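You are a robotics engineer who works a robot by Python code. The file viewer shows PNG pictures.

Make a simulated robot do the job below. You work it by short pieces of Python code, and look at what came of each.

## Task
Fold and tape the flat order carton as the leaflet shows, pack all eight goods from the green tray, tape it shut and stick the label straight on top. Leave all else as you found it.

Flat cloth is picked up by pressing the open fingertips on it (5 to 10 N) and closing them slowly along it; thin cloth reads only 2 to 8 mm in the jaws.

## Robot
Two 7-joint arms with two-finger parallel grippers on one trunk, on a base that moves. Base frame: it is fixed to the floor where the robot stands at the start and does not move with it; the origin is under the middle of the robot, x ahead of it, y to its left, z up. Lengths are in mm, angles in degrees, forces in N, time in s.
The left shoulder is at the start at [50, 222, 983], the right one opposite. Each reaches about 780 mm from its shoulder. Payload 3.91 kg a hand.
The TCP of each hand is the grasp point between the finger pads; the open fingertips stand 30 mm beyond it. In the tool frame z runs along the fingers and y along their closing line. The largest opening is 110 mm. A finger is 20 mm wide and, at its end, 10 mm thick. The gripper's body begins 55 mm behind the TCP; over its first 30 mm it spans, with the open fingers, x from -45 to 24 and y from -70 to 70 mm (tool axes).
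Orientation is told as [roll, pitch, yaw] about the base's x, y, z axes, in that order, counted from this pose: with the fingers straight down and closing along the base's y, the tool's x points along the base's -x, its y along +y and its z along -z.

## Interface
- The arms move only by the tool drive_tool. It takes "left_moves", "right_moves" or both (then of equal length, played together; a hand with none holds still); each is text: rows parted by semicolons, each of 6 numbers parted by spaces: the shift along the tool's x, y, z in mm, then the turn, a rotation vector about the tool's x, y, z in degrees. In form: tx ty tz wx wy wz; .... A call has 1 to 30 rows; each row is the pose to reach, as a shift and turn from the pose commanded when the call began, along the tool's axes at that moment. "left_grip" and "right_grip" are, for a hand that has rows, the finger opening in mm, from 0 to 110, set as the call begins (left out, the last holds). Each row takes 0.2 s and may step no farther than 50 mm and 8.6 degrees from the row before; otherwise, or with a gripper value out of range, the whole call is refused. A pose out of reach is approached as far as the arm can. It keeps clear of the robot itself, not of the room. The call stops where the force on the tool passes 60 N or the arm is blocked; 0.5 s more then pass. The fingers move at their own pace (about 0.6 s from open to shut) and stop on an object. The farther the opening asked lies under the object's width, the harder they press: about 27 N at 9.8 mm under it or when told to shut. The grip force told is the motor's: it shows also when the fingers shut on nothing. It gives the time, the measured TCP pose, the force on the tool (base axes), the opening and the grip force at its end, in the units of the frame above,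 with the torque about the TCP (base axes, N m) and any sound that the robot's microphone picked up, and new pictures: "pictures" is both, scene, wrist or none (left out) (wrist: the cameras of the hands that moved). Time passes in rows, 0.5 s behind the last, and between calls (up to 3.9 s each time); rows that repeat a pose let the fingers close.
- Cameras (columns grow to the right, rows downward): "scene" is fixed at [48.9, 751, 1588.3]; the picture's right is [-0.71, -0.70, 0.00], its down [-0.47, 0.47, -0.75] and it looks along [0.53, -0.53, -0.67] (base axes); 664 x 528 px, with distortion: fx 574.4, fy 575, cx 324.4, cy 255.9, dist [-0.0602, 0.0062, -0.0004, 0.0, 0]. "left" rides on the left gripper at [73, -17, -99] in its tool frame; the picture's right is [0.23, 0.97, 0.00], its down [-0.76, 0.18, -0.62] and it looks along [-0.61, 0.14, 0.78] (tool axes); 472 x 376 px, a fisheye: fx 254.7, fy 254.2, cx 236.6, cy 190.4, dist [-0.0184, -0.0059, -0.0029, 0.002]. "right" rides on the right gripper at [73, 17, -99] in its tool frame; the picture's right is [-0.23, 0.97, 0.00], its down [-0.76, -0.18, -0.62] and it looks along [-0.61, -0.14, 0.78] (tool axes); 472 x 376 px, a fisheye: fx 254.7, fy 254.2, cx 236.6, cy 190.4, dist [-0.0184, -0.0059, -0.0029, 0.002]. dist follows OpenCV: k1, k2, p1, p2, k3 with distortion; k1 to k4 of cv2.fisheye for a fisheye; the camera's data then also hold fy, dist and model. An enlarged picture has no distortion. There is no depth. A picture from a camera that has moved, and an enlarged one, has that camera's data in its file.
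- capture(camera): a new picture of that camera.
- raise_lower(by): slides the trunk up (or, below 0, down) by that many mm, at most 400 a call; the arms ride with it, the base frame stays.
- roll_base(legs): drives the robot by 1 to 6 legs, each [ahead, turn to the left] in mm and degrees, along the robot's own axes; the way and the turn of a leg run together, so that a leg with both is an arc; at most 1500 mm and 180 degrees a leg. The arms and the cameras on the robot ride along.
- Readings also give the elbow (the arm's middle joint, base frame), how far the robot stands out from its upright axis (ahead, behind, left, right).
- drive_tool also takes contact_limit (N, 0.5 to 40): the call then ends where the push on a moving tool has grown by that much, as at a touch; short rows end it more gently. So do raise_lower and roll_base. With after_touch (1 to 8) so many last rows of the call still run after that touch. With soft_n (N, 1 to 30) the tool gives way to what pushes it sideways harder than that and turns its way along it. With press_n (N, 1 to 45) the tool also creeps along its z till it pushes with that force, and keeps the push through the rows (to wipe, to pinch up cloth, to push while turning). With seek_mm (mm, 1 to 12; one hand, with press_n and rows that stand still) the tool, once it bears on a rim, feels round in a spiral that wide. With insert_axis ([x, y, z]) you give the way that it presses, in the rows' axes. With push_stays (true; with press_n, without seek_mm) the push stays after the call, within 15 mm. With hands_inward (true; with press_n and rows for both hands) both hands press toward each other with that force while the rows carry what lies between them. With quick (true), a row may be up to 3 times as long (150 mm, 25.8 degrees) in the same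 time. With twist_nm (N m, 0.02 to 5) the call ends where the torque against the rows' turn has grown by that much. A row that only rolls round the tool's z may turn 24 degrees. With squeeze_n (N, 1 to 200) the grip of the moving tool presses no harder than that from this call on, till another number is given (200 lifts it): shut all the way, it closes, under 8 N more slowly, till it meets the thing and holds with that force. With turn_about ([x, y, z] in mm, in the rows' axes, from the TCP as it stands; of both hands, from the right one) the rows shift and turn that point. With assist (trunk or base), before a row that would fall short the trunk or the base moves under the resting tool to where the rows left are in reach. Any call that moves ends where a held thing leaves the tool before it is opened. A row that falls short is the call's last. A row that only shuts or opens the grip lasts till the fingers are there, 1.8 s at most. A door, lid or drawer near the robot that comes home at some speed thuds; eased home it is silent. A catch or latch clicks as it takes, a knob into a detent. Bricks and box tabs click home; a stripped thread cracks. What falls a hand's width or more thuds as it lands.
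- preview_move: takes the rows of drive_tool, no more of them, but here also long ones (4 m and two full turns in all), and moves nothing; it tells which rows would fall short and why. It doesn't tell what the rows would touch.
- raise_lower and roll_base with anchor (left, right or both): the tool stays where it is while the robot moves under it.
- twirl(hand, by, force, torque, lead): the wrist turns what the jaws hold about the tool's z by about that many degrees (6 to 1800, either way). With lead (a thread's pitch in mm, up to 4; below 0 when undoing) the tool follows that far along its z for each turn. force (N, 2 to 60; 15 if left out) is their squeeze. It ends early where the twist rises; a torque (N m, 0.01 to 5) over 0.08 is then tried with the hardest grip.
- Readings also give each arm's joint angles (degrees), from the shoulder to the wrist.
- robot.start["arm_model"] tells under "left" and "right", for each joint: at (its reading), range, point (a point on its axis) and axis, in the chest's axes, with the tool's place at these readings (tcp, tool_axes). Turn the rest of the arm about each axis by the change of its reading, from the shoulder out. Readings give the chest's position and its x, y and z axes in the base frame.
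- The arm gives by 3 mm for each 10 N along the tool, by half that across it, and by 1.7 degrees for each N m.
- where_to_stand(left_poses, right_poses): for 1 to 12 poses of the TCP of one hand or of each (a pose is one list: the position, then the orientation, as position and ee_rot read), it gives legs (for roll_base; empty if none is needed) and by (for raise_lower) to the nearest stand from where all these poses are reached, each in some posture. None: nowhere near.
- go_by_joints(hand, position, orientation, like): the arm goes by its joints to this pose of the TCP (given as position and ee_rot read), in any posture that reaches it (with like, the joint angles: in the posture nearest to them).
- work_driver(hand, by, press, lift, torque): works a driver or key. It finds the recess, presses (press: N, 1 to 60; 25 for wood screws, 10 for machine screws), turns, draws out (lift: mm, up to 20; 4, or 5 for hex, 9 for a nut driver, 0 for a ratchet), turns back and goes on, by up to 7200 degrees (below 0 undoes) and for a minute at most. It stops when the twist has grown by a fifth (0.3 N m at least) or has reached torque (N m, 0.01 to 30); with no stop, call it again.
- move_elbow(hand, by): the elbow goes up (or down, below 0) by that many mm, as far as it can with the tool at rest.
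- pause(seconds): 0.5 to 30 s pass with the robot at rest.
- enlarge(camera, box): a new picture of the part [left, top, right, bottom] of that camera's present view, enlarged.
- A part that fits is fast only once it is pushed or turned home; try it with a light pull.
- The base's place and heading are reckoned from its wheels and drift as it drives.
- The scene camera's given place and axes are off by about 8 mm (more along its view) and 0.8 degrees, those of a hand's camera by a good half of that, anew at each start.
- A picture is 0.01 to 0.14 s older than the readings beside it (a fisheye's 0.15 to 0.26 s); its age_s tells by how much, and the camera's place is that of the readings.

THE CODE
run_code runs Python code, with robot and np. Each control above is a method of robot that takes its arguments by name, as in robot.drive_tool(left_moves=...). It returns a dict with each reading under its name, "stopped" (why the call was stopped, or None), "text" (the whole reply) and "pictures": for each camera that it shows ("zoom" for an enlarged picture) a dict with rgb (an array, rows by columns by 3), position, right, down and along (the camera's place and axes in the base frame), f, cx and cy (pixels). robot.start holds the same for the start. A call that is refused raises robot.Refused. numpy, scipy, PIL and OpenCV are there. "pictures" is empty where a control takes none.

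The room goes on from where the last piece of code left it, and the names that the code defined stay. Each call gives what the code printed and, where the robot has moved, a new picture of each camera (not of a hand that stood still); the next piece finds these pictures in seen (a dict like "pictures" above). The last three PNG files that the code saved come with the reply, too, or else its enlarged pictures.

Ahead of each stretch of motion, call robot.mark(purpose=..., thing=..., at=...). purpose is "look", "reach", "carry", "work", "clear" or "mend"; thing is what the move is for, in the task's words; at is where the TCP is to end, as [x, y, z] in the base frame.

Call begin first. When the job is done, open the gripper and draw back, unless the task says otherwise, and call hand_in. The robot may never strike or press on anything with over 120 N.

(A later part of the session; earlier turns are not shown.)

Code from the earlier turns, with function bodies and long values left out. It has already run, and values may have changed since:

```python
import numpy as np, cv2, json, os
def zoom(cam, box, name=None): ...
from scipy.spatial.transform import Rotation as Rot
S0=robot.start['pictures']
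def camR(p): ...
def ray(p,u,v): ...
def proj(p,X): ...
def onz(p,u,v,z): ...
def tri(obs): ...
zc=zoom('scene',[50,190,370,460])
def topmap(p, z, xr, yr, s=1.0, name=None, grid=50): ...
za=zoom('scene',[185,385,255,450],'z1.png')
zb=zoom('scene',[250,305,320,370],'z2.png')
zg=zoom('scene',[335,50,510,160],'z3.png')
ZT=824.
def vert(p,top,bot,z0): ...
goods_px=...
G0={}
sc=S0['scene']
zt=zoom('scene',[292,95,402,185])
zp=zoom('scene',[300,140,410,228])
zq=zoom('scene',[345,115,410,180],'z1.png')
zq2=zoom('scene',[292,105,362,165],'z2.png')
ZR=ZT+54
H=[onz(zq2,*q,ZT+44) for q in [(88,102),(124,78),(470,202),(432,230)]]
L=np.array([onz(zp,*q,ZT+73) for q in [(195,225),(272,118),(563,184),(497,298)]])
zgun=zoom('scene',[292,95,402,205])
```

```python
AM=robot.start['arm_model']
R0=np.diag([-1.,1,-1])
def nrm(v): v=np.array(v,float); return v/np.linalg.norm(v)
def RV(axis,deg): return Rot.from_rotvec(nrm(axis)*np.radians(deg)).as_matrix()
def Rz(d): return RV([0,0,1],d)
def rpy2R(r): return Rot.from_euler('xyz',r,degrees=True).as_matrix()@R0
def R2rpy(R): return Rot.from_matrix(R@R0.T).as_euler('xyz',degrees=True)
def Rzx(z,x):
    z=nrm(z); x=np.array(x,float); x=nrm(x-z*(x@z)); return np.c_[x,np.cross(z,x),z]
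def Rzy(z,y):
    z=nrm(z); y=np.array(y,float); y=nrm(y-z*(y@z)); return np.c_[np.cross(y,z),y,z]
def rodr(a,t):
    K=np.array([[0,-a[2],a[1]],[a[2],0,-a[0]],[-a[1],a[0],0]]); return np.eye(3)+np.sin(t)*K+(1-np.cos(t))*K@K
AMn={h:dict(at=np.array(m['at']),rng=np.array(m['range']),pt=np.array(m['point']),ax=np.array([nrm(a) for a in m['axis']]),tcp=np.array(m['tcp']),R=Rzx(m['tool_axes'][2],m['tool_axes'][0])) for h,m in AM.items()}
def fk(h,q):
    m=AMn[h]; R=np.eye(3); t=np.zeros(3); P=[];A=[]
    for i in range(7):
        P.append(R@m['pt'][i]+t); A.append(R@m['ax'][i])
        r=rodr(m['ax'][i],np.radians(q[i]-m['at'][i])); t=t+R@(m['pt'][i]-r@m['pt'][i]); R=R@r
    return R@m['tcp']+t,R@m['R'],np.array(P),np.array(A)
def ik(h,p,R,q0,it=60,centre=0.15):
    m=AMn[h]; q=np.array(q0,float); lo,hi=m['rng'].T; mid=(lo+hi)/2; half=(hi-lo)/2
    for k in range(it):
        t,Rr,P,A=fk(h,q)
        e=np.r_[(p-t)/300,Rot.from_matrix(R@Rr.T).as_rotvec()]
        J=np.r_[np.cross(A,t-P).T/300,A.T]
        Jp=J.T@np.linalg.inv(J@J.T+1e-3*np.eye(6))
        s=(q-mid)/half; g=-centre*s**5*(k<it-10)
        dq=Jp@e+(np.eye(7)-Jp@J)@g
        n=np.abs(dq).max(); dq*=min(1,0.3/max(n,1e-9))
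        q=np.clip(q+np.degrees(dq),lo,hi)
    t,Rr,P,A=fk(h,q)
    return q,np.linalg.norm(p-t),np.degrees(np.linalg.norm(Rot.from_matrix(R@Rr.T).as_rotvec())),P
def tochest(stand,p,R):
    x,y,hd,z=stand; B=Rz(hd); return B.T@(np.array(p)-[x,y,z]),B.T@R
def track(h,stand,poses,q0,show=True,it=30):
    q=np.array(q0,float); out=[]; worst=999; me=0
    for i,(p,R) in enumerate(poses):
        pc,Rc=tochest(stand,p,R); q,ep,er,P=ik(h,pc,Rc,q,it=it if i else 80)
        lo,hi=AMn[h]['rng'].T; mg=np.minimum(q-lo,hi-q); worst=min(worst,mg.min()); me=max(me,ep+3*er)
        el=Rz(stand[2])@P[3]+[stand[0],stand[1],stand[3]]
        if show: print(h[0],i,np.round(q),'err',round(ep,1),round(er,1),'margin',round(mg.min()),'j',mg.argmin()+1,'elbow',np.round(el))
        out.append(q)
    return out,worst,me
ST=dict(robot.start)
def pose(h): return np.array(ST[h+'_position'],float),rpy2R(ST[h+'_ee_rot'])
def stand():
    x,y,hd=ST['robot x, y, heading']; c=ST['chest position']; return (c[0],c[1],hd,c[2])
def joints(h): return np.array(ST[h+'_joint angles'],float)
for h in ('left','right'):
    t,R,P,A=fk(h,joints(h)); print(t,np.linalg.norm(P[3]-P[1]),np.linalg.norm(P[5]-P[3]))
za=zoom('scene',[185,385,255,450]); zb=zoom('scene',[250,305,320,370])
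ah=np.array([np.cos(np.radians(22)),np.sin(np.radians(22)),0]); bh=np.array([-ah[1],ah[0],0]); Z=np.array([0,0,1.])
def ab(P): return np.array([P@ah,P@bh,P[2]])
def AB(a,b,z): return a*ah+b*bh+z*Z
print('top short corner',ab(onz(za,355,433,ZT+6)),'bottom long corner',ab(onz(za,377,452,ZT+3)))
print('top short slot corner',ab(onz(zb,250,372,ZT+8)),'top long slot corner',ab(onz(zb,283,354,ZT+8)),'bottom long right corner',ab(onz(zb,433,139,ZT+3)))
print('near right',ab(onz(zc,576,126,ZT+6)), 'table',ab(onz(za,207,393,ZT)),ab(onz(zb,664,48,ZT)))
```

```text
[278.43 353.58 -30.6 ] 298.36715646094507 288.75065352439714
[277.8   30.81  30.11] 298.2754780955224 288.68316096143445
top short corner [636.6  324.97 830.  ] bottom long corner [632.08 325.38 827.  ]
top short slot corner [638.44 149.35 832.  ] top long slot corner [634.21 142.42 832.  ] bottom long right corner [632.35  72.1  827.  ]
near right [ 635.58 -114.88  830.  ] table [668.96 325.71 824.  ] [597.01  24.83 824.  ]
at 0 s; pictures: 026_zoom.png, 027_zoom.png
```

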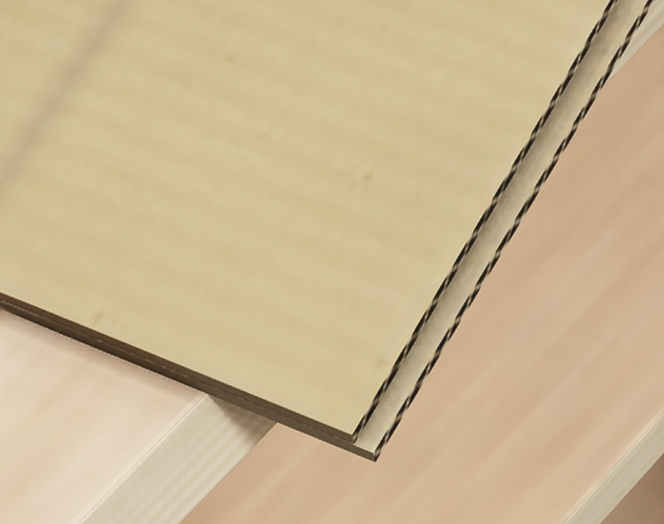

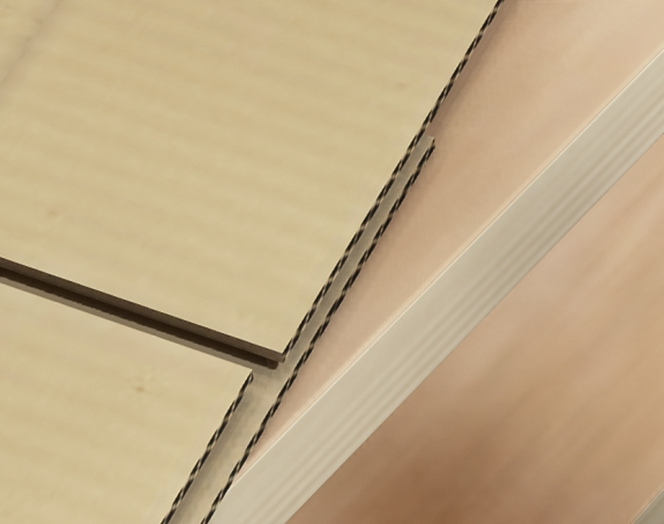

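```python
from scipy.spatial.transform import Slerp
def slerpR(Ra,Rb,t): return Rot.from_rotvec(Rot.from_matrix(Rb@Ra.T).as_rotvec()*t).as_matrix()@Ra
def ang(Ra,Rb): return np.degrees(np.linalg.norm(Rot.from_matrix(Rb@Ra.T).as_rotvec()))
def lin(A,B,n): return [(A[0]+(B[0]-A[0])*t,slerpR(A[1],B[1],t)) for t in np.arange(1,n+1)/n]
W_=185.;L_=260.
def plan(sl,sr,yawL,yawR,st,show=False,fin=(700,300),hd=8):
    RL=Rzx(Rz(yawL)@ah,sl*bh); RR=Rzx(Rz(yawR)@ah,sr*bh)
    Lp=[(AB(625,290,827),RL),(AB(540,290,827),RL),(AB(540,230,826),RL)]
    Rp=[(AB(500,-50,830),RR)]+[(AB(540,-50+W_*(1-np.cos(t)),830+W_*np.sin(t)),RR) for t in np.radians([0,30,60,90,115,90])]
    c0=AB(680,199,917); c1=np.array([*fin,971.])
    F0=np.c_[ah,bh,Z]; F1=np.c_[-Z,Rz(hd)@[1,0,0],Rz(hd)@[0,-1,0]]
    D=F1@F0.T; l0=Lp[-1]; r0=Rp[-1]
    for t in np.linspace(0.125,1,8):
        Dt=slerpR(np.eye(3),D,t); c=c0+(c1-c0)*t+Z*110*np.sin(np.pi*t)**0.7
        Lp.append((c+Dt@(l0[0]-c0),Dt@l0[1])); Rp.append((c+Dt@(r0[0]-c0),Dt@r0[1]))
    res=[]
    for h,PP in (('left',Lp),('right',Rp)):
        best=None
        for q0 in ([20,40,0,100,0,0,0],[20,40,0,100,90,40,-90],[20,40,0,100,-90,40,90],[20,40,0,100,-90,-40,0],[20,40,0,100,90,-40,0],[20,40,0,100,0,40,120],[20,40,0,100,0,-40,-120]):
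            o,w,e=track(h,st,PP,q0,show=False,it=22)
            sc=w-5*e
            if best is None or sc>best[0]: best=(sc,w,e,q0)
        res.append(best)
        if show: track(h,st,PP,best[3])
    return res
st=(170,35,22,1190)
for s in (-1,1):
    print(s,plan(s,s,0,20,st,show=True))
```

```text
l 0 [-16.  29. -10.  93.  57.  20.  60.] err 0.0 0.0 margin 50 j 1 elbow [ 33. 370. 932.]
l 1 [-32.  33.  -8. 103.  57.  29.  61.] err 0.0 0.0 margin 34 j 1 elbow [-35. 362. 965.]
l 2 [-31.  24. -12. 105.  58.  27.  50.] err 0.0 0.0 margin 35 j 1 elbow [-24. 323. 944.]
l 3 [-33.  10.  14. 127.  60. -20.  36.] err 0.0 0.0 margin 17 j 4 elbow [-22. 257. 935.]
l 4 [-21.  18.  23. 137.  51. -51.  51.] err 0.0 0.0 margin 7 j 4 elbow [ 17. 320. 922.]
l 5 [ -4.  41.  19. 134.  59. -69.  62.] err 0.0 0.0 margin 10 j 4 elbow [ 61. 445. 968.]
l 6 [ 26.  62.  -5. 123.  74. -73.  65.] err 0.0 0.0 margin 21 j 4 elbow [ 110.  532. 1071.]
l 7 [ 65.  57. -38. 105.  82. -85.  56.] err 0.0 0.0 margin 30 j 6 elbow [ 191.  547. 1132.]
l 8 [ 89.  45. -62.  84.  87. -92.  44.] err 0.0 0.0 margin 23 j 6 elbow [ 267.  526. 1194.]
l 9 [100.  25. -79.  54.  92. -96.  27.] err 0.0 0.0 margin 19 j 6 elbow [ 345.  462. 1244.]
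l 10 [ 100.    1.  -84.   20.   87. -100.    5.] err 23.3 1.1 margin 15 j 6 elbow [ 411.  356. 1243.]
r 0 [ -4.  26. -65. 102. -96. -48.  18.] err 0.0 0.0 margin 42 j 4 elbow [ 330. -262.  914.]
r 1 [  2.  25. -65.  99. -91. -45.  18.] err 0.0 0.0 margin 45 j 4 elbow [ 355. -247.  913.]
r 2 [  0.  22. -61. 116. -72. -45. -10.] err 0.0 0.0 margin 28 j 4 elbow [ 346. -236.  907.]
r 3 [  6.   8. -65. 118. -62. -53. -29.] err 0.0 0.0 margin 26 j 4 elbow [ 345. -158.  895.]
r 4 [ 15.  -8. -73. 104. -62. -61. -29.] err 0.0 0.0 margin 15 j 2 elbow [352. -65. 910.]
r 5 [ 22. -20. -79.  82. -64. -66. -17.] err 0.0 0.0 margin 3 j 2 elbow [354.   0. 939.]
r 6 [ 21.  -7. -77. 104. -59. -67. -26.] err 0.0 0.0 margin 16 j 2 elbow [380. -62. 917.]
r 7 [ 25. -16. -71. 108. -53. -82. -28.] err 0.0 0.0 margin 7 j 2 elbow [377. -12. 938.]
r 8 [ 35. -23. -66. 106. -48. -98. -23.] err 0.0 0.0 margin 0 j 2 elbow [397.  30. 975.]
r 9 [  51.  -23.  -61.  103.  -35. -115.  -10.] err 11.2 1.4 margin 0 j 2 elbow [ 447.   50. 1028.]
r 10 [  55.  -23.  -50.   98.  -34. -115.   -5.] err 36.6 5.3 margin 0 j 2 elbow [ 461.   53. 1046.]
r 11 [  59.  -23.  -40.   94.  -32. -115.    0.] err 56.9 9.9 margin 0 j 2 elbow [ 472.   55. 1063.]
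r 12 [  61.  -23.  -30.   91.  -30. -115.    7.] err 70.0 13.6 margin 0 j 2 elbow [ 479.   56. 1074.]
r 13 [  61.  -23.  -20.   88.  -29. -115.   14.] err 75.7 15.9 margin 0 j 2 elbow [ 482.   54. 1075.]
r 14 [  57.  -23.  -11.   87.  -25. -115.   22.] err 64.0 14.9 margin 0 j 2 elbow [ 476.   48. 1057.]
-1 [(np.float64(-127.43842617321499), np.float64(7.41185584124608), np.float64(26.970056402892215), [20, 40, 0, 100, 0, 0, 0]), (np.float64(-636.9080204192958), np.float64(0.0), np.float64(127.38160408385916), [20, 40, 0, 100, -90, -40, 0])]
l 0 [-15.   4.  15.  93. -48.  18. -36.] err 0.0 0.0 margin 27 j 2 elbow [ 72. 263. 898.]
l 1 [-29.   1.  18. 102. -41.  23. -42.] err 0.0 0.0 margin 24 j 2 elbow [  8. 223. 921.]
l 2 [-31.  -4.  11. 105. -35.  20. -54.] err 0.0 0.0 margin 19 j 2 elbow [ 14. 192. 925.]
l 3 [-37.  34.   2. 127. -32. -10. -39.] err 0.0 0.0 margin 17 j 4 elbow [-52. 363. 980.]
l 4 [-44.  68.  15. 137.  -4. -22. -42.] err 0.0 0.0 margin 7 j 4 elbow [ -27.  495. 1099.]
l 5 [-33.  77.  27. 134.  57. -34. -91.] err 0.0 0.0 margin 10 j 4 elbow [   8.  524. 1132.]
l 6 [ -24.  104.   24.  123.   91.  -34. -109.] err 0.0 0.0 margin 21 j 4 elbow [  71.  544. 1255.]
l 7 [ -39.  121.   43.  105.  114.  -46. -130.] err 0.0 0.0 margin 26 j 2 elbow [ 145.  533. 1308.]
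l 8 [ -53.  136.   59.   84.  120.  -65. -143.] err 0.0 0.0 margin 11 j 2 elbow [ 234.  510. 1318.]
l 9 [ -66.  147.   74.   57.  114.  -84. -155.] err 63.6 7.5 margin 0 j 1 elbow [ 301.  485. 1291.]
l 10 [ -66.  147.   69.   40.  116.  -91. -166.] err 217.3 25.2 margin 0 j 1 elbow [ 301.  486. 1289.]
r 0 [-19.  17. -46. 102.  66.  31.  24.] err 0.0 0.0 margin 40 j 2 elbow [ 252. -248.  912.]
r 1 [-13.  15. -45.  99.  71.  29.  23.] err 0.0 0.0 margin 38 j 2 elbow [ 277. -231.  903.]
r 2 [-18.   7. -41. 116. 104.  21. -22.] err 0.0 0.0 margin 28 j 4 elbow [ 234. -203.  903.]
r 3 [ -5.   2. -56. 118. 117.  42. -37.] err 0.0 0.0 margin 25 j 2 elbow [ 284. -150.  892.]
r 4 [  7. -11. -67. 104. 114.  54. -34.] err 0.0 0.0 margin 12 j 2 elbow [311. -66. 905.]
r 5 [ 16. -22. -74.  82. 110.  59. -20.] err 0.0 0.0 margin 1 j 2 elbow [325.  -5. 932.]
r 6 [ 13.  -9. -71. 104. 117.  59. -30.] err 0.0 0.0 margin 14 j 2 elbow [340. -66. 907.]
r 7 [ 18. -19. -68. 108. 122.  76. -33.] err 0.0 0.0 margin 4 j 2 elbow [341. -14. 929.]
r 8 [ 32. -23. -65. 106. 130.  96. -25.] err 9.0 1.2 margin 0 j 2 elbow [386.  26. 967.]
r 9 [ 47. -23. -60. 103. 141. 113. -13.] err 22.7 3.0 margin 0 j 2 elbow [ 439.   47. 1017.]
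r 10 [ 54. -23. -50.  99. 145. 115.  -7.] err 42.1 5.5 margin 0 j 2 elbow [ 458.   52. 1042.]
r 11 [ 57. -23. -39.  95. 145. 115.  -2.] err 65.4 10.0 margin 0 j 2 elbow [ 469.   54. 1057.]
r 12 [ 59. -23. -28.  91. 145. 115.   3.] err 83.7 13.8 margin 0 j 2 elbow [ 477.   54. 1067.]
r 13 [ 60. -23. -17.  89. 144. 115.   9.] err 95.4 16.3 margin 0 j 2 elbow [ 480.   52. 1069.]
r 14 [ 56. -23.  -7.  88. 148. 115.  17.] err 85.4 15.3 margin 0 j 2 elbow [ 475.   46. 1053.]
1 [(np.float64(-1464.361317928375), np.float64(0.0), np.float64(292.872263585675), [20, 40, 0, 100, 0, 40, 120]), (np.float64(-719.5202120242391), np.float64(0.0), np.float64(143.90404240484781), [20, 40, 0, 100, 90, -40, 0])]
at 0 s; pictures: none, as the robot has not moved
```

```python
def plan(sl,sr,yawL,yawR,st,show=False,fin=(690,290),hd=8,share=0.15,bL=235,bR=-55):
    RL=Rzx(Rz(yawL)@ah,sl*bh); RR=Rzx(Rz(yawR)@ah,sr*bh)
    th=np.radians([0,30,60,90,115,90])
    Lp=[(AB(625,290,827),RL),(AB(540,290,827),RL)]+[(AB(540,bL-(1-share)*W_*(1-np.cos(t)),826),RL) for t in th]
    Rp=[(AB(500,bR,830),RR)]+[(AB(540,bR+share*W_*(1-np.cos(t)),830+W_*np.sin(t)),RR) for t in th]
    c0=AB(680,199-(1-share)*W_,917); c1=np.array([*fin,971.])
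    F0=np.c_[ah,bh,Z]; F1=np.c_[-Z,Rz(hd)@[1,0,0],Rz(hd)@[0,-1,0]]
    D=F1@F0.T; l0=Lp[-1]; r0=Rp[-1]
    for t in np.linspace(0.125,1,8):
        Dt=slerpR(np.eye(3),D,t); c=c0+(c1-c0)*t+Z*75*max(0,np.sin(np.pi*t))**0.7
        Lp.append((c+Dt@(l0[0]-c0),Dt@l0[1])); Rp.append((c+Dt@(r0[0]-c0),Dt@r0[1]))
    res=[]
    for h,PP in (('left',Lp),('right',Rp)):
        best=None
        for q0 in ([20,40,0,100,0,0,0],[0,60,0,100,90,40,-90],[0,60,0,100,-90,40,90],[0,60,0,100,-90,-40,0],[0,60,0,100,90,-40,0],[0,60,0,100,-90,40,-90],[0,60,0,100,90,-40,120]):
            o,w,e=track(h,st,PP,q0,show=False,it=22)
            sc=w-5*e
            if best is None or sc>best[0]: best=(round(sc),round(w),round(e),q0)
        res.append(best)
        if show: track(h,st,PP,best[3])
    return res
st=(190,45,22,1220)
for s in (-1,1):
    for y in (0,15,30): print(s,y,plan(s,s,y,y,st))
plan(-1,-1,15,30,st,show=True)
```

```text
-1 0 [(2, 2, 0, [0, 60, 0, 100, 90, -40, 120]), (-1809, 0, 362, [0, 60, 0, 100, -90, 40, 90])]
-1 15 [(-223, 0, 45, [0, 60, 0, 100, -90, 40, -90]), (-947, 0, 189, [20, 40, 0, 100, 0, 0, 0])]
-1 30 [(-512, 0, 102, [0, 60, 0, 100, 90, -40, 120]), (-407, 0, 81, [20, 40, 0, 100, 0, 0, 0])]
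1 0 [(2, 2, 0, [0, 60, 0, 100, -90, 40, -90]), (-1829, 0, 366, [20, 40, 0, 100, 0, 0, 0])]
1 15 [(0, 0, 0, [0, 60, 0, 100, -90, 40, -90]), (-985, 0, 197, [0, 60, 0, 100, 90, -40, 0])]
1 30 [(2, 2, 0, [0, 60, 0, 100, -90, 40, 90]), (-414, 0, 83, [0, 60, 0, 100, 90, 40, -90])]
l 0 [ -17.   16.   -8.   90. -114.  -30. -138.] err 0.0 0.0 margin 34 j 7 elbow [ 63. 319. 940.]
l 1 [ -31.   22.  -11.   99. -113.  -40. -135.] err 0.0 0.0 margin 35 j 1 elbow [ -6. 324. 974.]
l 2 [ -30.   17.  -17.   99. -113.  -43. -143.] err 0.0 0.0 margin 29 j 7 elbow [  6. 300. 962.]
l 3 [ -29.   16.  -21.   99. -112.  -45. -146.] err 0.0 0.0 margin 26 j 7 elbow [ 12. 295. 958.]
l 4 [ -26.   10.  -27.   97. -113.  -48. -151.] err 0.0 0.0 margin 21 j 7 elbow [ 31. 268. 948.]
l 5 [ -22.    3.  -35.   90. -115.  -55. -157.] err 0.0 0.0 margin 15 j 7 elbow [ 64. 236. 937.]
l 6 [ -16.   -3.  -44.   81. -113.  -63. -160.] err 0.0 0.0 margin 12 j 7 elbow [102. 215. 931.]
l 7 [ -19.    6.  -40.   90. -109.  -59. -159.] err 0.0 0.0 margin 13 j 7 elbow [ 70. 256. 934.]
l 8 [  -5.   34.  -60.  118.  -74.  -69. -172.] err 0.2 15.7 margin 0 j 7 elbow [ 83. 408. 965.]
l 9 [  72.   45. -134.  135.  -35.  -98. -172.] err 0.0 1.6 margin 0 j 7 elbow [ 268.  533. 1140.]
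l 10 [ 109.   50. -147.  144.  -17.  -76. -172.] err 32.9 8.2 margin 0 j 3 elbow [ 250.  547. 1271.]
l 11 [ 149.   48. -147.  144.    3.  -42. -172.] err 162.8 25.3 margin 0 j 3 elbow [ 185.  514. 1388.]
l 12 [ 163.   28. -147.  138.    1.  -16. -172.] err 214.2 28.8 margin 0 j 3 elbow [ 193.  425. 1471.]
l 13 [ 141.   36. -147.  109.  -80.   30. -110.] err 0.9 0.1 margin 0 j 3 elbow [ 246.  488. 1401.]
l 14 [ 112.   37. -107.   87.  -84.   65. -133.] err 0.0 0.0 margin 39 j 7 elbow [ 309.  508. 1308.]
l 15 [ 102.   19.  -98.   60.  -85.   79. -153.] err 0.0 0.0 margin 19 j 7 elbow [ 385.  449. 1278.]
r 0 [-32.   4. -23.  98. -21.  23. -79.] err 0.0 0.0 margin 27 j 2 elbow [ 195. -207.  957.]
r 1 [-24.   5. -25.  95. -17.  19. -79.] err 0.0 0.0 margin 28 j 2 elbow [ 229. -199.  942.]
r 2 [-27.   9. -29. 117. -19.   1. -76.] err 0.0 0.0 margin 27 j 4 elbow [ 226. -222.  948.]
r 3 [-23.  11. -34. 129. -23. -14. -72.] err 0.0 0.0 margin 15 j 4 elbow [ 243. -224.  944.]
r 4 [-20.  11. -39. 132. -28. -21. -68.] err 0.0 0.0 margin 12 j 4 elbow [ 257. -215.  938.]
r 5 [-20.   9. -40. 128. -34. -18. -63.] err 0.0 0.0 margin 16 j 4 elbow [ 252. -208.  937.]
r 6 [-17.  14. -41. 132. -35. -23. -59.] err 0.0 0.0 margin 12 j 4 elbow [ 275. -224.  937.]
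r 7 [-12.   5. -47. 137. -41. -44. -50.] err 0.0 0.0 margin 7 j 4 elbow [ 281. -169.  926.]
r 8 [ -0.  -3. -54. 137. -47. -67. -38.] err 0.0 0.0 margin 7 j 4 elbow [ 319. -111.  923.]
r 9 [ 12. -10. -55. 134. -48. -87. -29.] err 0.0 0.0 margin 10 j 4 elbow [361. -51. 939.]
r 10 [  22.  -17.  -51.  129.  -48. -102.  -20.] err 0.0 0.0 margin 6 j 2 elbow [389.  -3. 966.]
r 11 [  30.  -22.  -45.  122.  -45. -113.  -11.] err 0.0 0.0 margin 1 j 2 elbow [411.  29. 994.]
r 12 [  35.  -23.  -37.  116.  -44. -115.   -2.] err 19.7 4.6 margin 0 j 2 elbow [ 428.   39. 1010.]
r 13 [  39.  -23.  -28.  110.  -41. -115.    6.] err 42.5 9.3 margin 0 j 2 elbow [ 443.   42. 1021.]
r 14 [  40.  -23.  -20.  106.  -36. -115.   18.] err 49.3 10.6 margin 0 j 2 elbow [ 447.   42. 1023.]
at 0 s; pictures: none, as the robot has not moved
```

```python
def rodv(a,t):
    K=np.array([[0,-a[2],a[1]],[a[2],0,-a[0]],[-a[1],a[0],0]]); t=np.asarray(t)[...,None,None]
    return np.eye(3)+np.sin(t)*K+(1-np.cos(t))*(K@K)
def sp1(a,u,v):
    up=u-(u@a)[...,None]*a; vp=v-(v@a)[...,None]*a
    return np.arctan2(np.cross(up,vp)@a,(up*vp).sum(-1))
def dec3(a1,a2,a3,R,sg):
    # R = r(a1,t1) r(a2,t2) r(a3,t3)
    v=R@a3; d=v@a1
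    c0=(a1@a2)*(a2@a3); A=a1@a3-c0; B=a1@np.cross(a2,a3)
    t2=np.arctan2(B,A)+sg*np.arccos(np.clip((d-c0)/np.hypot(A,B),-1,1))
    r2=rodv(a2,t2); t1=sp1(a1,r2@a3,v); r12=rodv(a1,t1)@r2
    r3=np.swapaxes(r12,-1,-2)@R; u=nrm(np.cross(a3,a2)); t3=sp1(a3,np.broadcast_to(u,v.shape),r3@u)
    return np.stack([t1,t2,t3],-1)
PSI=np.radians(np.arange(-30,151,3.))
def ikall(h,p,R):
    m=AMn[h]; S=m['pt'][1]; E=m['pt'][3]; Wr=m['pt'][5]; ax=m['ax']
    w=p-R@(m['R'].T@(m['tcp']-Wr)); D=np.linalg.norm(w-S)
    ts=np.radians(np.linspace(12,150,300)-m['at'][3]); ds=np.linalg.norm(E+rodv(ax[3],ts)@(Wr-E)-S,axis=1)
    if D>ds.max() or D<ds.min(): return None,D
    t4=np.interp(-D,-ds,ts); r4=rodr(ax[3],t4); w0=E+r4@(Wr-E)-S
    n0=nrm(w0); e0=nrm((E-S)-n0*((E-S)@n0)); F0=np.c_[n0,e0,np.cross(n0,e0)]
    n=nrm(w-S); ref=nrm(np.array([-0.3,0,-1.])); dn=nrm(ref-n*(ref@n)); out=np.cross(n,dn)*(1 if h=='left' else -1)
    e=np.cos(PSI)[:,None]*dn+np.sin(PSI)[:,None]*out
    F=np.stack([np.broadcast_to(n,e.shape),e,np.cross(n,e)],-1); Rs=F@F0.T
    Rw=np.swapaxes(Rs@r4,1,2)@R@m['R'].T
    sols=[]
    for s1 in (1,-1):
        for s2 in (1,-1):
            q=np.degrees(np.c_[dec3(ax[0],ax[1],ax[2],Rs,s1),np.full(len(PSI),t4),dec3(ax[4],ax[5],ax[6],Rw,s2)])+m['at']
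            mid=m['rng'].mean(1); q=(q-mid+180)%360-180+mid; sols.append(q)
    el=S+Rs@(E-S)
    return np.concatenate(sols),np.tile(el,(4,1))
def margin(h,q): lo,hi=AMn[h]['rng'].T; return np.minimum(q-lo,hi-q).min(-1)
def dp(h,st,poses,q0=None,maxstep=35,show=False):
    Q=[];EL=[]
    for i,(p,R) in enumerate(poses):
        s=st[i] if isinstance(st,list) else st
        q,el=ikall(h,*tochest(s,p,R))
        if q is None:
            if show: print(h,'pose',i,'out of reach',round(el))
            return -999,None
        Q.append(q); EL.append(el@Rz(s[2]).T+[s[0],s[1],s[3]])
    cost=lambda q: np.exp(-np.clip(margin(h,q),-60,60)/8)
    C=cost(Q[0])+(0 if q0 is None else (np.abs(Q[0]-q0).max(1)/15)**2); back=[]
    for i in range(1,len(Q)):
        d=np.abs(Q[i][:,None]-Q[i-1][None]).max(-1)
        T=C[None]+1e-5*d**2+np.where(d>maxstep,(d-maxstep)*0.5,0); b=T.argmin(1); back.append(b); C=T.min(1)+cost(Q[i])
    k=C.argmin(); ks=[k]
    for b in back[::-1]: k=b[k]; ks.append(k)
    ks=ks[::-1]; qs=np.array([Q[i][k] for i,k in enumerate(ks)]); mg=margin(h,qs)
    jump=np.abs(np.diff(qs,axis=0)).max() if len(qs)>1 else 0
    if show:
        for i,k in enumerate(ks): print(h[0],i,np.round(qs[i]),'margin',round(mg[i]),'psi',round(np.degrees(PSI[k%len(PSI)])),'elbow',np.round(EL[i][k]))
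    return round(mg.min()-max(0,jump-maxstep-10)),qs
q,el=ikall('left',*tochest(stand(),*pose('left'))); k=np.abs(q-joints('left')).max(1).argmin(); print(q[k],joints('left'),np.degrees(PSI[k%len(PSI)]))
def plan(sl,sr,yawL,yawR,st,show=False,fin=(690,290),hd=8,share=0.15,bL=235,bR=-55):
    RL=Rzx(Rz(yawL)@ah,sl*bh); RR=Rzx(Rz(yawR)@ah,sr*bh)
    th=np.radians([0,30,60,90,115,90])
    Lp=[(AB(625,290,827),RL),(AB(540,290,827),RL)]+[(AB(540,bL-(1-share)*W_*(1-np.cos(t)),826),RL) for t in th]
    Rp=[(AB(500,bR,830),RR)]+[(AB(540,bR+share*W_*(1-np.cos(t)),830+W_*np.sin(t)),RR) for t in th]
    c0=AB(680,199-(1-share)*W_,917); c1=np.array([*fin,971.])
    F0=np.c_[ah,bh,Z]; F1=np.c_[-Z,Rz(hd)@[1,0,0],Rz(hd)@[0,-1,0]]
    D=F1@F0.T; l0=Lp[-1]; r0=Rp[-1]
    for t in np.linspace(0.1,1,10):
        Dt=slerpR(np.eye(3),D,t); c=c0+(c1-c0)*t+Z*75*max(0,np.sin(np.pi*t))**0.7
        Lp.append((c+Dt@(l0[0]-c0),Dt@l0[1])); Rp.append((c+Dt@(r0[0]-c0),Dt@r0[1]))
    return [dp(h,st,PP,show=show)[0] for h,PP in (('left',Lp),('right',Rp))]
for st in [(190,45,22,1220),(150,30,22,1220),(190,45,22,1150)]:
  for s in (-1,1):
    print(st,s,[(y,plan(s,s,y,y,st)) for y in (0,15,30)])
plan(-1,-1,10,30,(170,35,22,1200),show=True)
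```

```text
[  19.06  112.69    3.76  124.43  -58.55   96.24 -146.91] [  19.   113.4    3.8  124.5  -58.    95.9 -147.1] 87.0
(190, 45, 22, 1220) -1 [(0, [3, -17]), (15, [0, -9]), (30, [-50, 3])]
(190, 45, 22, 1220) 1 [(0, [3, -16]), (15, [0, -9]), (30, [2, 3])]
(150, 30, 22, 1220) -1 [(0, [-999, -9]), (15, [3, 1]), (30, [-66, 12])]
(150, 30, 22, 1220) 1 [(0, [-999, -7]), (15, [6, 1]), (30, [9, 12])]
(190, 45, 22, 1150) -1 [(0, [-999, -18]), (15, [-999, -7]), (30, [-88, 0])]
(190, 45, 22, 1150) 1 [(0, [-999, -19]), (15, [-999, -7]), (30, [-6, 0])]
l 0 [ -7.  39. -33.  92.  94.  45.  36.] margin 52 psi 57 elbow [ 56. 423. 962.]
l 1 [-19.  47. -36. 102.  91.  57.  39.] margin 42 psi 69 elbow [  5. 435. 995.]
l 2 [-16.  40. -41. 103.  91.  59.  31.] margin 41 psi 57 elbow [ 18. 410. 969.]
l 3 [-16.  37. -41. 103.  90.  58.  28.] margin 41 psi 51 elbow [ 21. 395. 959.]
l 4 [-11.  30. -49. 101.  91.  63.  21.] margin 43 psi 42 elbow [ 47. 373. 938.]
l 5 [ -5.  20. -58.  96.  91.  69.  15.] margin 43 psi 33 elbow [ 89. 336. 915.]
l 6 [ -5.   8. -58.  88.  86.  69.  12.] margin 31 psi 21 elbow [112. 278. 903.]
l 7 [-26.  -5. -24.  96.  53.  37.  28.] margin 18 psi -12 elbow [ 40. 188. 926.]
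l 8 [-35. -16.  -9. 117.  44.   3.  19.] margin 7 psi -27 elbow [ 28. 123. 956.]
l 9 [-32. -13.  -5. 132.  10. -24.  49.] margin 10 psi -18 elbow [ 34. 145. 943.]
l 10 [-18.  11.  -7. 140.   3. -50.  72.] margin 4 psi 12 elbow [ 47. 284. 916.]
l 11 [  1.  29.  -8. 141.  20. -70.  76.] margin 3 psi 30 elbow [101. 400. 938.]
l 12 [ 27.  52. -23. 134.  41. -72.  85.] margin 10 psi 54 elbow [ 143.  511. 1040.]
l 13 [ 55.  56. -42. 122.  59. -75.  77.] margin 22 psi 63 elbow [ 187.  539. 1109.]
l 14 [ 82.  53. -67. 107.  74. -74.  65.] margin 37 psi 75 elbow [ 229.  542. 1182.]
l 15 [ 99.  42. -85.  89.  88. -75.  51.] margin 40 psi 87 elbow [ 276.  518. 1239.]
l 16 [ 110.   27. -104.   67.  104.  -75.   33.] margin 40 psi 105 elbow [ 329.  467. 1289.]
l 17 [ 105.    8. -106.   36.  108.  -84.   13.] margin 31 psi 111 elbow [ 393.  388. 1272.]
r 0 [  26.   34. -100.  102.  -82.  -63.   28.] margin 42 psi 78 elbow [ 456. -252.  966.]
r 1 [ 30.  33. -99.  98. -79. -59.  31.] margin 46 psi 81 elbow [ 471. -240.  973.]
r 2 [  50.   35. -114.  118.  -61.  -71.   20.] margin 26 psi 93 elbow [ 534. -228. 1032.]
r 3 [  61.   34. -116.  130.  -49.  -77.   14.] margin 14 psi 96 elbow [ 562. -211. 1070.]
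r 4 [  70.   29. -120.  132.  -42.  -84.   15.] margin 12 psi 102 elbow [ 579. -177. 1100.]
r 5 [  76.   21. -127.  128.  -40.  -90.   22.] margin 16 psi 111 elbow [ 586. -137. 1117.]
r 6 [  85.   19. -133.  132.  -35.  -94.   28.] margin 12 psi 120 elbow [ 594. -124. 1159.]
r 7 [  96.   12. -129.  136.  -15. -104.   41.] margin 8 psi 126 elbow [ 589.  -83. 1217.]
r 8 [ 103.    8. -123.  136.    4. -107.   54.] margin 8 psi 129 elbow [ 579.  -65. 1259.]
r 9 [ 113.    5. -118.  134.   23. -105.   68.] margin 10 psi 135 elbow [ 561.  -56. 1308.]
r 10 [ 119.    5. -113.  130.   38. -100.   76.] margin 14 psi 138 elbow [ 547.  -61. 1339.]
r 11 [ 125.    6. -111.  125.   51.  -94.   82.] margin 19 psi 141 elbow [ 535.  -69. 1363.]
r 12 [ 127.    7. -110.  119.   61.  -90.   85.] margin 25 psi 141 elbow [ 531.  -78. 1372.]
r 13 [ 131.    7. -112.  114.   71.  -83.   89.] margin 30 psi 144 elbow [ 521.  -84. 1388.]
r 14 [ 127.   10. -110.  108.   77.  -82.   91.] margin 33 psi 138 elbow [ 536.  -94. 1373.]
r 15 [ 125.   12. -111.  103.   84.  -79.   93.] margin 35 psi 135 elbow [ 543. -102. 1365.]
r 16 [ 120.   15. -111.   99.   87.  -77.   97.] margin 36 psi 129 elbow [ 559. -111. 1341.]
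at 0 s; pictures: none, as the robot has not moved
```

```python
def rows_of(base,poses):
    p0,Rb=base; out=[]
    for p,R in poses:
        t=Rb.T@(np.array(p,float)-p0); w=np.degrees(Rot.from_matrix(Rb.T@R).as_rotvec())
        out.append(' '.join('%.2f'%v for v in np.r_[t,w]))
    return '; '.join(out)
def preview(left=None,right=None):
    kw={}
    if left is not None: kw['left_moves']=rows_of(pose('left'),left)
    if right is not None: kw['right_moves']=rows_of(pose('right'),right)
    r=robot.preview_move(**kw); return r
p,R=pose('right')
r=preview(right=[(np.array([x,0,700.]),R) for x in (280,240,200,170,140,110,80)]); print(r['text']); print(r.keys())
r=preview(right=[(np.array([x,0,900.]),R) for x in (280,240,200,170,140,110,80)]); print(r['text'])
Rh=Rzx([1,0.6,0],[0,-1,0])
r=preview(right=[(np.array([x,0,620.]),Rh) for x in (420,380,340,310,280,250,220,190)]); print(r['text'])
zz=zoom('scene',[440,260,664,528],'z1.png')
```

```text
right hand would fall short: row 4, 5, 6, 7 (row 4: the arm would meet the robot's body; short by 31.0 mm and 0.0 degrees; no clear posture reaches the last pose from here; it does with the base -200.0 mm ahead and 0.0 to the left; with assist the robot looks for a place from which the rows are in reach)
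dict_keys(['stopped', 'text', 'right hand would fall short', 'pictures'])
right hand would fall short: row 3, 4, 5, 6, 7 (row 3: the arm would meet the robot's body; short by 5.0 mm and 0.0 degrees; no clear posture reaches the last pose from here; it does with the base -100.0 mm ahead and 0.0 to the left and the trunk moved by 150.0; with assist the robot looks for a place from which the rows are in reach)
right hand would fall short: row 1, 2, 3, 4, 5, 6, 7, 8 (row 1: joint 3, 5 at its end (1 is at the shoulder); short by 102.0 mm and 34.0 degrees; no clear posture reaches the last pose from here; it does with the base -200.0 mm ahead and 0.0 to the left and the trunk moved by -150.0; with assist the robot looks for a place from which the rows are in reach)
at 0 s; pictures: scene, z1.png
```

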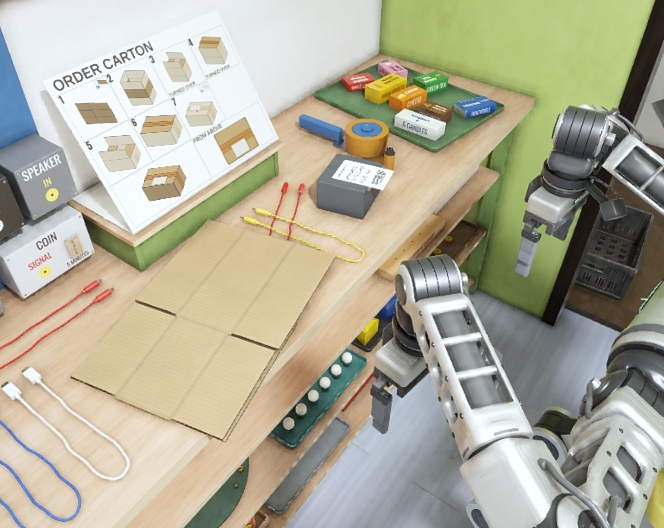

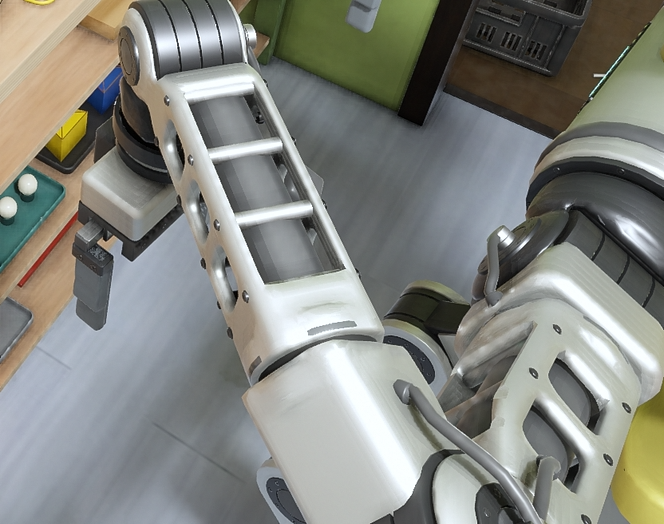

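```python
def ev(d): return np.array([np.cos(np.radians(d)),np.sin(np.radians(d)),0.])
gun_o=np.array([753.5,-176,ZT+29]); gu=ev(8); gv=ev(-82)
def gun_grip(tau,sx):
    # tool pose in gun frame (u,v,t) with t = u x v (down at rest)
    z=np.array([np.sin(np.radians(tau)),0,np.cos(np.radians(tau))]); return np.array([182,34.5,-3.]),Rzx(z,[sx,0,0])
def gun_pose(c,hd,s,z,phi):
    sv=-ev(hd); u=np.cos(np.radians(phi))*sv+np.sin(np.radians(phi))*Z; v=-np.sin(np.radians(phi))*sv+np.cos(np.radians(phi))*Z
    return np.array([c[0],c[1],0])+s*sv+z*Z,np.c_[u,v,np.cross(u,v)]
def comp(A,B): return A[0]+A[1]@B[0],A[1]@B[1]
def inv(A): return -A[1].T@A[0],A[1].T
def wristx(st,PP): return round(min(tochest(st,p-190*R[:,2],R)[0][0] for p,R in PP))
def evalstand(xy,head,c,hd,tau=18,sx=-1,show=False):
    out={}; g=gun_grip(tau,sx); G=(gun_o,np.c_[gu,gv,-Z])
    for nm,zt,zs in (('B',1032,1210),('T',940,1140)):
        st=(*xy,head,zs)
        path=[(-142,zt-50,95),(-142,zt,90),(-130,zt+12,75),(-60,zt+12,60),(40,zt+12,50),(130,zt+12,35),(142,zt,25),(142,zt-50,20),(142,zt-50,50)]
        PP=[comp(gun_pose(c,hd,*q),g) for q in path]
        pick=comp(G,g); up=(pick[0]+Z*150,pick[1]); mid=(PP[0][0]+Z*60,PP[0][1])
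        out['tape'+nm]=(dp('right',st,PP,show=show)[0],wristx(st,PP))
        out['pick'+nm]=dp('right',st,[pick,up]+lin(up,mid,5)+PP,show=show)[0]
        e=ev(hd); n=ev(hd+90); C=np.array([*c,zt]); zl=nrm(-Z*0.87-n*0.4+e*0.3)
        Rl=Rzx(zl,n)
        out['hold'+nm]=dp('left',st,[(C+e*a+n*b-30*zl,Rl) for a,b in ((0,0),(0,60),(-60,60))],show=show)[0]
    st=(*xy,head,1150); C=np.array([*c,1010.])
    fl=[]
    for h,sg in (('left',1),('right',-1)):
        fl.append(max(dp(h,st,[(C+sg*n*123,RV(n,a0+a)@Rzx(-sg*n,Z)) for a in range(0,181,20)])[0] for a0 in (0,90,180,270)))
    out['flip']=fl
    return out
for xy,head,c,hd in [((200,0),30,(690,290),8),((200,0),22,(690,290),8),((220,20),30,(680,270),8),((200,30),22,(680,270),0),((230,0),35,(680,270),15),((230,40),20,(680,270),8)]:
    print(xy,head,c,hd,evalstand(xy,head,c,hd),plan(-1,-1,10,30,(*xy,head,1220),fin=c,hd=hd),plan(1,1,10,30,(*xy,head,1220),fin=c,hd=hd))
```

```text
(200, 0) 30 (690, 290) 8 {'tapeB': (-999, 272), 'pickB': -999, 'holdB': 44, 'tapeT': (-999, 272), 'pickT': -999, 'holdT': 44, 'flip': [-999, 49]} [9, -2] [9, -2]
(200, 0) 22 (690, 290) 8 {'tapeB': (-999, 280), 'pickB': -999, 'holdB': 50, 'tapeT': (-999, 280), 'pickT': -999, 'holdT': 50, 'flip': [-999, 49]} [3, 7] [3, 7]
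(220, 20) 30 (680, 270) 8 {'tapeB': (-999, 226), 'pickB': -999, 'holdB': 46, 'tapeT': (-999, 226), 'pickT': -999, 'holdT': 46, 'flip': [-999, 40]} [2, -10] [2, -10]
(200, 30) 22 (680, 270) 0 {'tapeB': (-999, 238), 'pickB': -999, 'holdB': 49, 'tapeT': (-999, 238), 'pickT': -999, 'holdT': 49, 'flip': [-999, 41]} [1, 1] [1, 1]
(230, 0) 35 (680, 270) 15 {'tapeB': (-999, 229), 'pickB': -999, 'holdB': 44, 'tapeT': (-999, 229), 'pickT': -999, 'holdT': 44, 'flip': [-999, 44]} [5, -13] [5, -13]
(230, 40) 20 (680, 270) 8 {'tapeB': (-999, 223), 'pickB': -999, 'holdB': 32, 'tapeT': (-999, 223), 'pickT': -999, 'holdT': 32, 'flip': [22, 45]} [-999, -6] [-999, -6]
at 0 s; pictures: none, as the robot has not moved
```

```python
def plan2(sl,sr,yawL,yawR,st,show=False,fin=(505,90),hd=-9,share=0.15,bL=235,bR=-55,zf=995,bump=55):
    RL=Rzx(Rz(yawL)@ah,sl*bh); RR=Rzx(Rz(yawR)@ah,sr*bh)
    th=np.radians([0,30,60,90,115,90])
    Lp=[(AB(625,290,827),RL),(AB(540,290,827),RL)]+[(AB(540,bL-(1-share)*W_*(1-np.cos(t)),826),RL) for t in th]
    Rp=[(AB(500,bR,830),Rzx(ah,sr*bh))]+[(AB(540,bR+share*W_*(1-np.cos(t)),830+W_*np.sin(t)),RR) for t in th]
    c0=AB(680,199-(1-share)*W_,917); c1=np.array([*fin,zf])
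    F0=np.c_[ah,bh,Z]; F1=np.c_[-Z,Rz(hd)@[1,0,0],Rz(hd)@[0,-1,0]]
    D=F1@F0.T; l0=Lp[-1]; r0=Rp[-1]
    for t in np.linspace(0.1,1,10):
        Dt=slerpR(np.eye(3),D,t); c=c0+(c1-c0)*t+Z*bump*max(0,np.sin(np.pi*t))**0.7
        Lp.append((c+Dt@(l0[0]-c0),Dt@l0[1])); Rp.append((c+Dt@(r0[0]-c0),Dt@r0[1]))
    return [dp(h,st,PP,show=show)[0] for h,PP in (('left',Lp),('right',Rp))]
for zs in (1100,1160,1220):
  for s in (-1,1):
    print(zs,s,[(y,plan2(s,s,y,y,(0,0,0,zs))) for y in (0,15,30)])
for st in [(100,10,10,1200),(130,20,15,1200)]:
  fin=np.array(st[:2])+(Rz(st[2])@[505,90,0])[:2]
  for s in (-1,1):
    print(st,s,[(y,plan2(s,s,y,y,st,fin=fin,hd=st[2]-9)) for y in (0,15,30)])
plan2(-1,-1,15,30,(0,0,0,1160),show=True)
print(evalstand((225,35),40,(680,270),8), evalstand((225,35),17,(680,270),8))
```

```text
1100 -1 [(0, [2, 12]), (15, [0, 20]), (30, [-2, 24])]
1100 1 [(0, [2, 12]), (15, [0, 19]), (30, [-2, 19])]
1160 -1 [(0, [6, 12]), (15, [-62, 19]), (30, [-87, 16])]
1160 1 [(0, [6, 12]), (15, [2, 19]), (30, [1, 16])]
1220 -1 [(0, [10, 7]), (15, [-2, 14]), (30, [-58, 1])]
1220 1 [(0, [10, 6]), (15, [7, 14]), (30, [5, 1])]
(100, 10, 10, 1200) -1 [(0, [3, 9]), (15, [-2, 16]), (30, [-67, 21])]
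(100, 10, 10, 1200) 1 [(0, [3, 9]), (15, [0, 16]), (30, [-1, 21])]
(130, 20, 15, 1200) -1 [(0, [2, 1]), (15, [-2, 10]), (30, [-65, 16])]
(130, 20, 15, 1200) 1 [(0, [2, 2]), (15, [-2, 12]), (30, [-2, 16])]
l 0 [ -6.  34.  -6.  85. 108.  41.  21.] margin 56 psi 42 elbow [ 43. 388. 912.]
l 1 [-22.  42. -11. 100. 110.  56.  26.] margin 44 psi 57 elbow [-16. 419. 946.]
l 2 [-16.  36. -17. 101. 109.  59.  18.] margin 43 psi 48 elbow [  2. 393. 920.]
l 3 [-13.  34. -19. 101. 109.  60.  16.] margin 43 psi 45 elbow [ 11. 383. 912.]
l 4 [ -6.  28. -26.  99. 108.  65.  11.] margin 45 psi 39 elbow [ 38. 356. 894.]
l 5 [  3.  20. -35.  93. 106.  71.   7.] margin 43 psi 33 elbow [ 80. 312. 877.]
l 6 [ 12.  13. -43.  84. 106.  77.   6.] margin 36 psi 33 elbow [123. 276. 876.]
l 7 [ -3.   8. -21.  93.  94.  58.   4.] margin 31 psi 15 elbow [ 51. 259. 864.]
l 8 [-15.  -0.  -5. 113. 108.  34. -31.] margin 23 psi 0 elbow [ -6. 220. 867.]
l 9 [-12. -26.  18. 128.   3. -27.  47.] margin -3 psi -30 elbow [ 11.  97. 892.]
l 10 [-11.  -2.  12. 138.  -0. -51.  63.] margin 6 psi -3 elbow [ 11. 217. 864.]
l 11 [ -3.  22.  11. 142.  13. -72.  69.] margin 2 psi 18 elbow [ 55. 337. 884.]
l 12 [ 10.  42.   8. 139.  32. -84.  72.] margin 5 psi 33 elbow [109. 423. 947.]
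l 13 [ 40.  72. -22. 131.  56. -75.  82.] margin 13 psi 63 elbow [ 129.  502. 1095.]
l 14 [ 73.  67. -49. 120.  69. -81.  70.] margin 24 psi 66 elbow [ 177.  491. 1135.]
l 15 [106.  60. -84. 107.  84. -79.  60.] margin 36 psi 81 elbow [ 210.  469. 1208.]
l 16 [ 122.   46. -105.   92.   99.  -77.   47.] margin 38 psi 99 elbow [ 241.  422. 1272.]
l 17 [ 122.   31. -110.   77.  109.  -81.   33.] margin 34 psi 111 elbow [ 280.  359. 1293.]
r 0 [  59.   -7. -122.   68.  -35.  -73.   36.] margin 16 psi 108 elbow [ 295. -169.  999.]
r 1 [  65.   -3. -127.   57.  -69.  -45.   71.] margin 20 psi 120 elbow [ 314. -191. 1025.]
r 2 [  65.    9. -103.   77.  -61.  -31.   43.] margin 32 psi 96 elbow [ 317. -249. 1030.]
r 3 [ 69.  11. -97.  86. -41. -29.  24.] margin 34 psi 93 elbow [ 326. -258. 1054.]
r 4 [ 70.   9. -93.  88. -32. -29.  14.] margin 32 psi 90 elbow [ 328. -251. 1055.]
r 5 [ 66.   7. -92.  85. -35. -29.  13.] margin 30 psi 87 elbow [ 321. -240. 1038.]
r 6 [ 70.   9. -93.  88. -32. -29.  14.] margin 32 psi 90 elbow [ 328. -251. 1055.]
r 7 [ 70.  10. -89.  98. -19. -45.   9.] margin 33 psi 87 elbow [ 328. -254. 1057.]
r 8 [ 74.   9. -89. 105. -11. -62.  16.] margin 32 psi 90 elbow [ 336. -247. 1078.]
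r 9 [ 84.   6. -92. 109.  -0. -77.  30.] margin 29 psi 99 elbow [ 346. -234. 1126.]
r 10 [ 91.   4. -92. 111.  12. -88.  42.] margin 27 psi 105 elbow [ 348. -221. 1165.]
r 11 [108.   1. -98. 111.  34. -90.  63.] margin 24 psi 123 elbow [ 334. -209. 1251.]
r 12 [116.   1. -98. 109.  50. -91.  73.] margin 24 psi 129 elbow [ 319. -208. 1287.]
r 13 [123.   2. -99. 107.  65. -88.  82.] margin 25 psi 135 elbow [ 302. -213. 1319.]
r 14 [ 127.    4. -100.  105.   78.  -86.   88.] margin 27 psi 138 elbow [ 290. -225. 1338.]
r 15 [ 129.    7. -101.  104.   88.  -84.   93.] margin 30 psi 138 elbow [ 283. -242. 1345.]
r 16 [ 131.   11. -104.  104.   98.  -80.   98.] margin 34 psi 138 elbow [ 277. -261. 1349.]
{'tapeB': (-5, 194), 'pickB': -5, 'holdB': 32, 'tapeT': (-3, 194), 'pickT': -3, 'holdT': 32, 'flip': [-999, 30]} {'tapeB': (-999, 232), 'pickB': -999, 'holdB': 31, 'tapeT': (-999, 232), 'pickT': -999, 'holdT': 30, 'flip': [22, 49]}
at 0 s; pictures: none, as the robot has not moved
```

```python
def paths(sl,sr,yawL,yawR,fin=(505,90),hd=-9,share=0.15,bL=235,bR=-55,zf=995,bump=55,n=8):
    RL=Rzx(Rz(yawL)@ah,sl*bh); RR=Rzx(Rz(yawR)@ah,sr*bh)
    th=np.radians([0,45,90,115,90])
    Lp=[(AB(520,290,850),RL),(AB(625,290,827),RL),(AB(540,290,827),RL)]+[(AB(540,bL-(1-share)*W_*(1-np.cos(t)),826),RL) for t in th]
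    Rp=[(AB(450,bR,850),Rzx(ah,sr*bh))]*2+[(AB(500,bR,830),Rzx(ah,sr*bh))]+[(AB(540,bR+share*W_*(1-np.cos(t)),830+W_*np.sin(t)),RR) for t in th]
    c0=AB(680,199-(1-share)*W_,917); c1=np.array([*fin,zf])
    F0=np.c_[ah,bh,Z]; F1=np.c_[-Z,Rz(hd)@[1,0,0],Rz(hd)@[0,-1,0]]
    D=F1@F0.T; l0=Lp[-1]; r0=Rp[-1]
    for t in np.arange(1,n+1)/n:
        Dt=slerpR(np.eye(3),D,t); c=c0+(c1-c0)*t+Z*bump*max(0,np.sin(np.pi*t))**0.7
        Lp.append((c+Dt@(l0[0]-c0),Dt@l0[1])); Rp.append((c+Dt@(r0[0]-c0),Dt@r0[1]))
    return Lp,Rp
def shift(PP,d): return [(p+d,R) for p,R in PP]
for up in (150,200):
  for sl,sr in ((1,-1),(-1,1)):
    Lp,Rp=paths(sl,sr,0,20)
    Lp=shift(Lp,-up*Z); Rp=shift(Rp,-up*Z)
    Lp=lin(pose('left'),Lp[0],2)+Lp[1:]; Rp=lin(pose('right'),Rp[0],2)+Rp[1:]
    print(up,sl,sr,preview(Lp,Rp)['text'])
    for h,PP in (('left',Lp),('right',Rp)):
        print('   dp',h,dp(h,stand(),[pose(h)]+lin(pose(h),PP[1],8)+PP[2:],q0=joints(h))[0])
```

```text
150 1 -1 left hand would fall short: row 1, 2, 3, 4, 5, 6, 7, 8, 9, 10, 11, 12, 13, 14, 15, 16, 17 (row 1: joint 4 at its end (1 is at the shoulder); short by 45.0 mm and 18.0 degrees; another posture of the arm reaches the last pose; with assist the robot looks for a place from which the rows are in reach)
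right hand would fall short: row 2, 3, 4, 5, 6, 7, 8, 9, 10 (row 2: joint 2, 5 at its end (1 is at the shoulder); short by 42.0 mm and 15.0 degrees; another posture of the arm reaches the last pose; with assist the robot looks for a place from which the rows are in reach)
   dp left -99
   dp right -62
150 -1 1 left hand would fall short: row 11, 12, 13, 14, 15, 16, 17 (row 11: joint 3, 7 at its end (1 is at the shoulder); short by 11.0 mm and 3.0 degrees; another posture of the arm reaches the last pose; with assist the robot looks for a place from which the rows are in reach)
right hand would fall short: row 2, 3, 4, 5, 6, 7, 8, 9, 10, 11, 17 (row 2: joint 5 at its end (1 is at the shoulder); short by 122.0 mm and 37.0 degrees; another posture of the arm reaches the last pose; with assist the robot looks for a place from which the rows are in reach)
   dp left 1
   dp right -104
200 1 -1 left hand would fall short: row 1, 2, 3, 4, 5, 6, 7, 8, 9, 10, 11, 12, 13, 14, 15, 16, 17 (row 1: joint 4 at its end (1 is at the shoulder); short by 57.0 mm and 19.0 degrees; another posture of the arm reaches the last pose; with assist the robot looks for a place from which the rows are in reach)
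right hand would fall short: row 2, 3, 4, 5, 6, 7, 8, 9, 10, 11 (row 2: joint 2, 5 at its end (1 is at the shoulder); short by 62.0 mm and 21.0 degrees; another posture of the arm reaches the last pose; with assist the robot looks for a place from which the rows are in reach)
   dp left -98
   dp right -77
200 -1 1 left hand would fall short: row 12, 13, 14, 15, 16, 17 (row 12: joint 3, 7 at its end (1 is at the shoulder); short by 50.0 mm and 16.0 degrees; another posture of the arm reaches the last pose; with assist the robot looks for a place from which the rows are in reach)
right hand would fall short: row 2, 3, 4, 5, 6, 7, 8, 9, 10, 11, 17 (row 2: joint 5 at its end (1 is at the shoulder); short by 150.0 mm and 40.0 degrees; another posture of the arm reaches the last pose; with assist the robot looks for a place from which the rows are in reach)
   dp left 8
   dp right -99
at 0 s; pictures: scene
```

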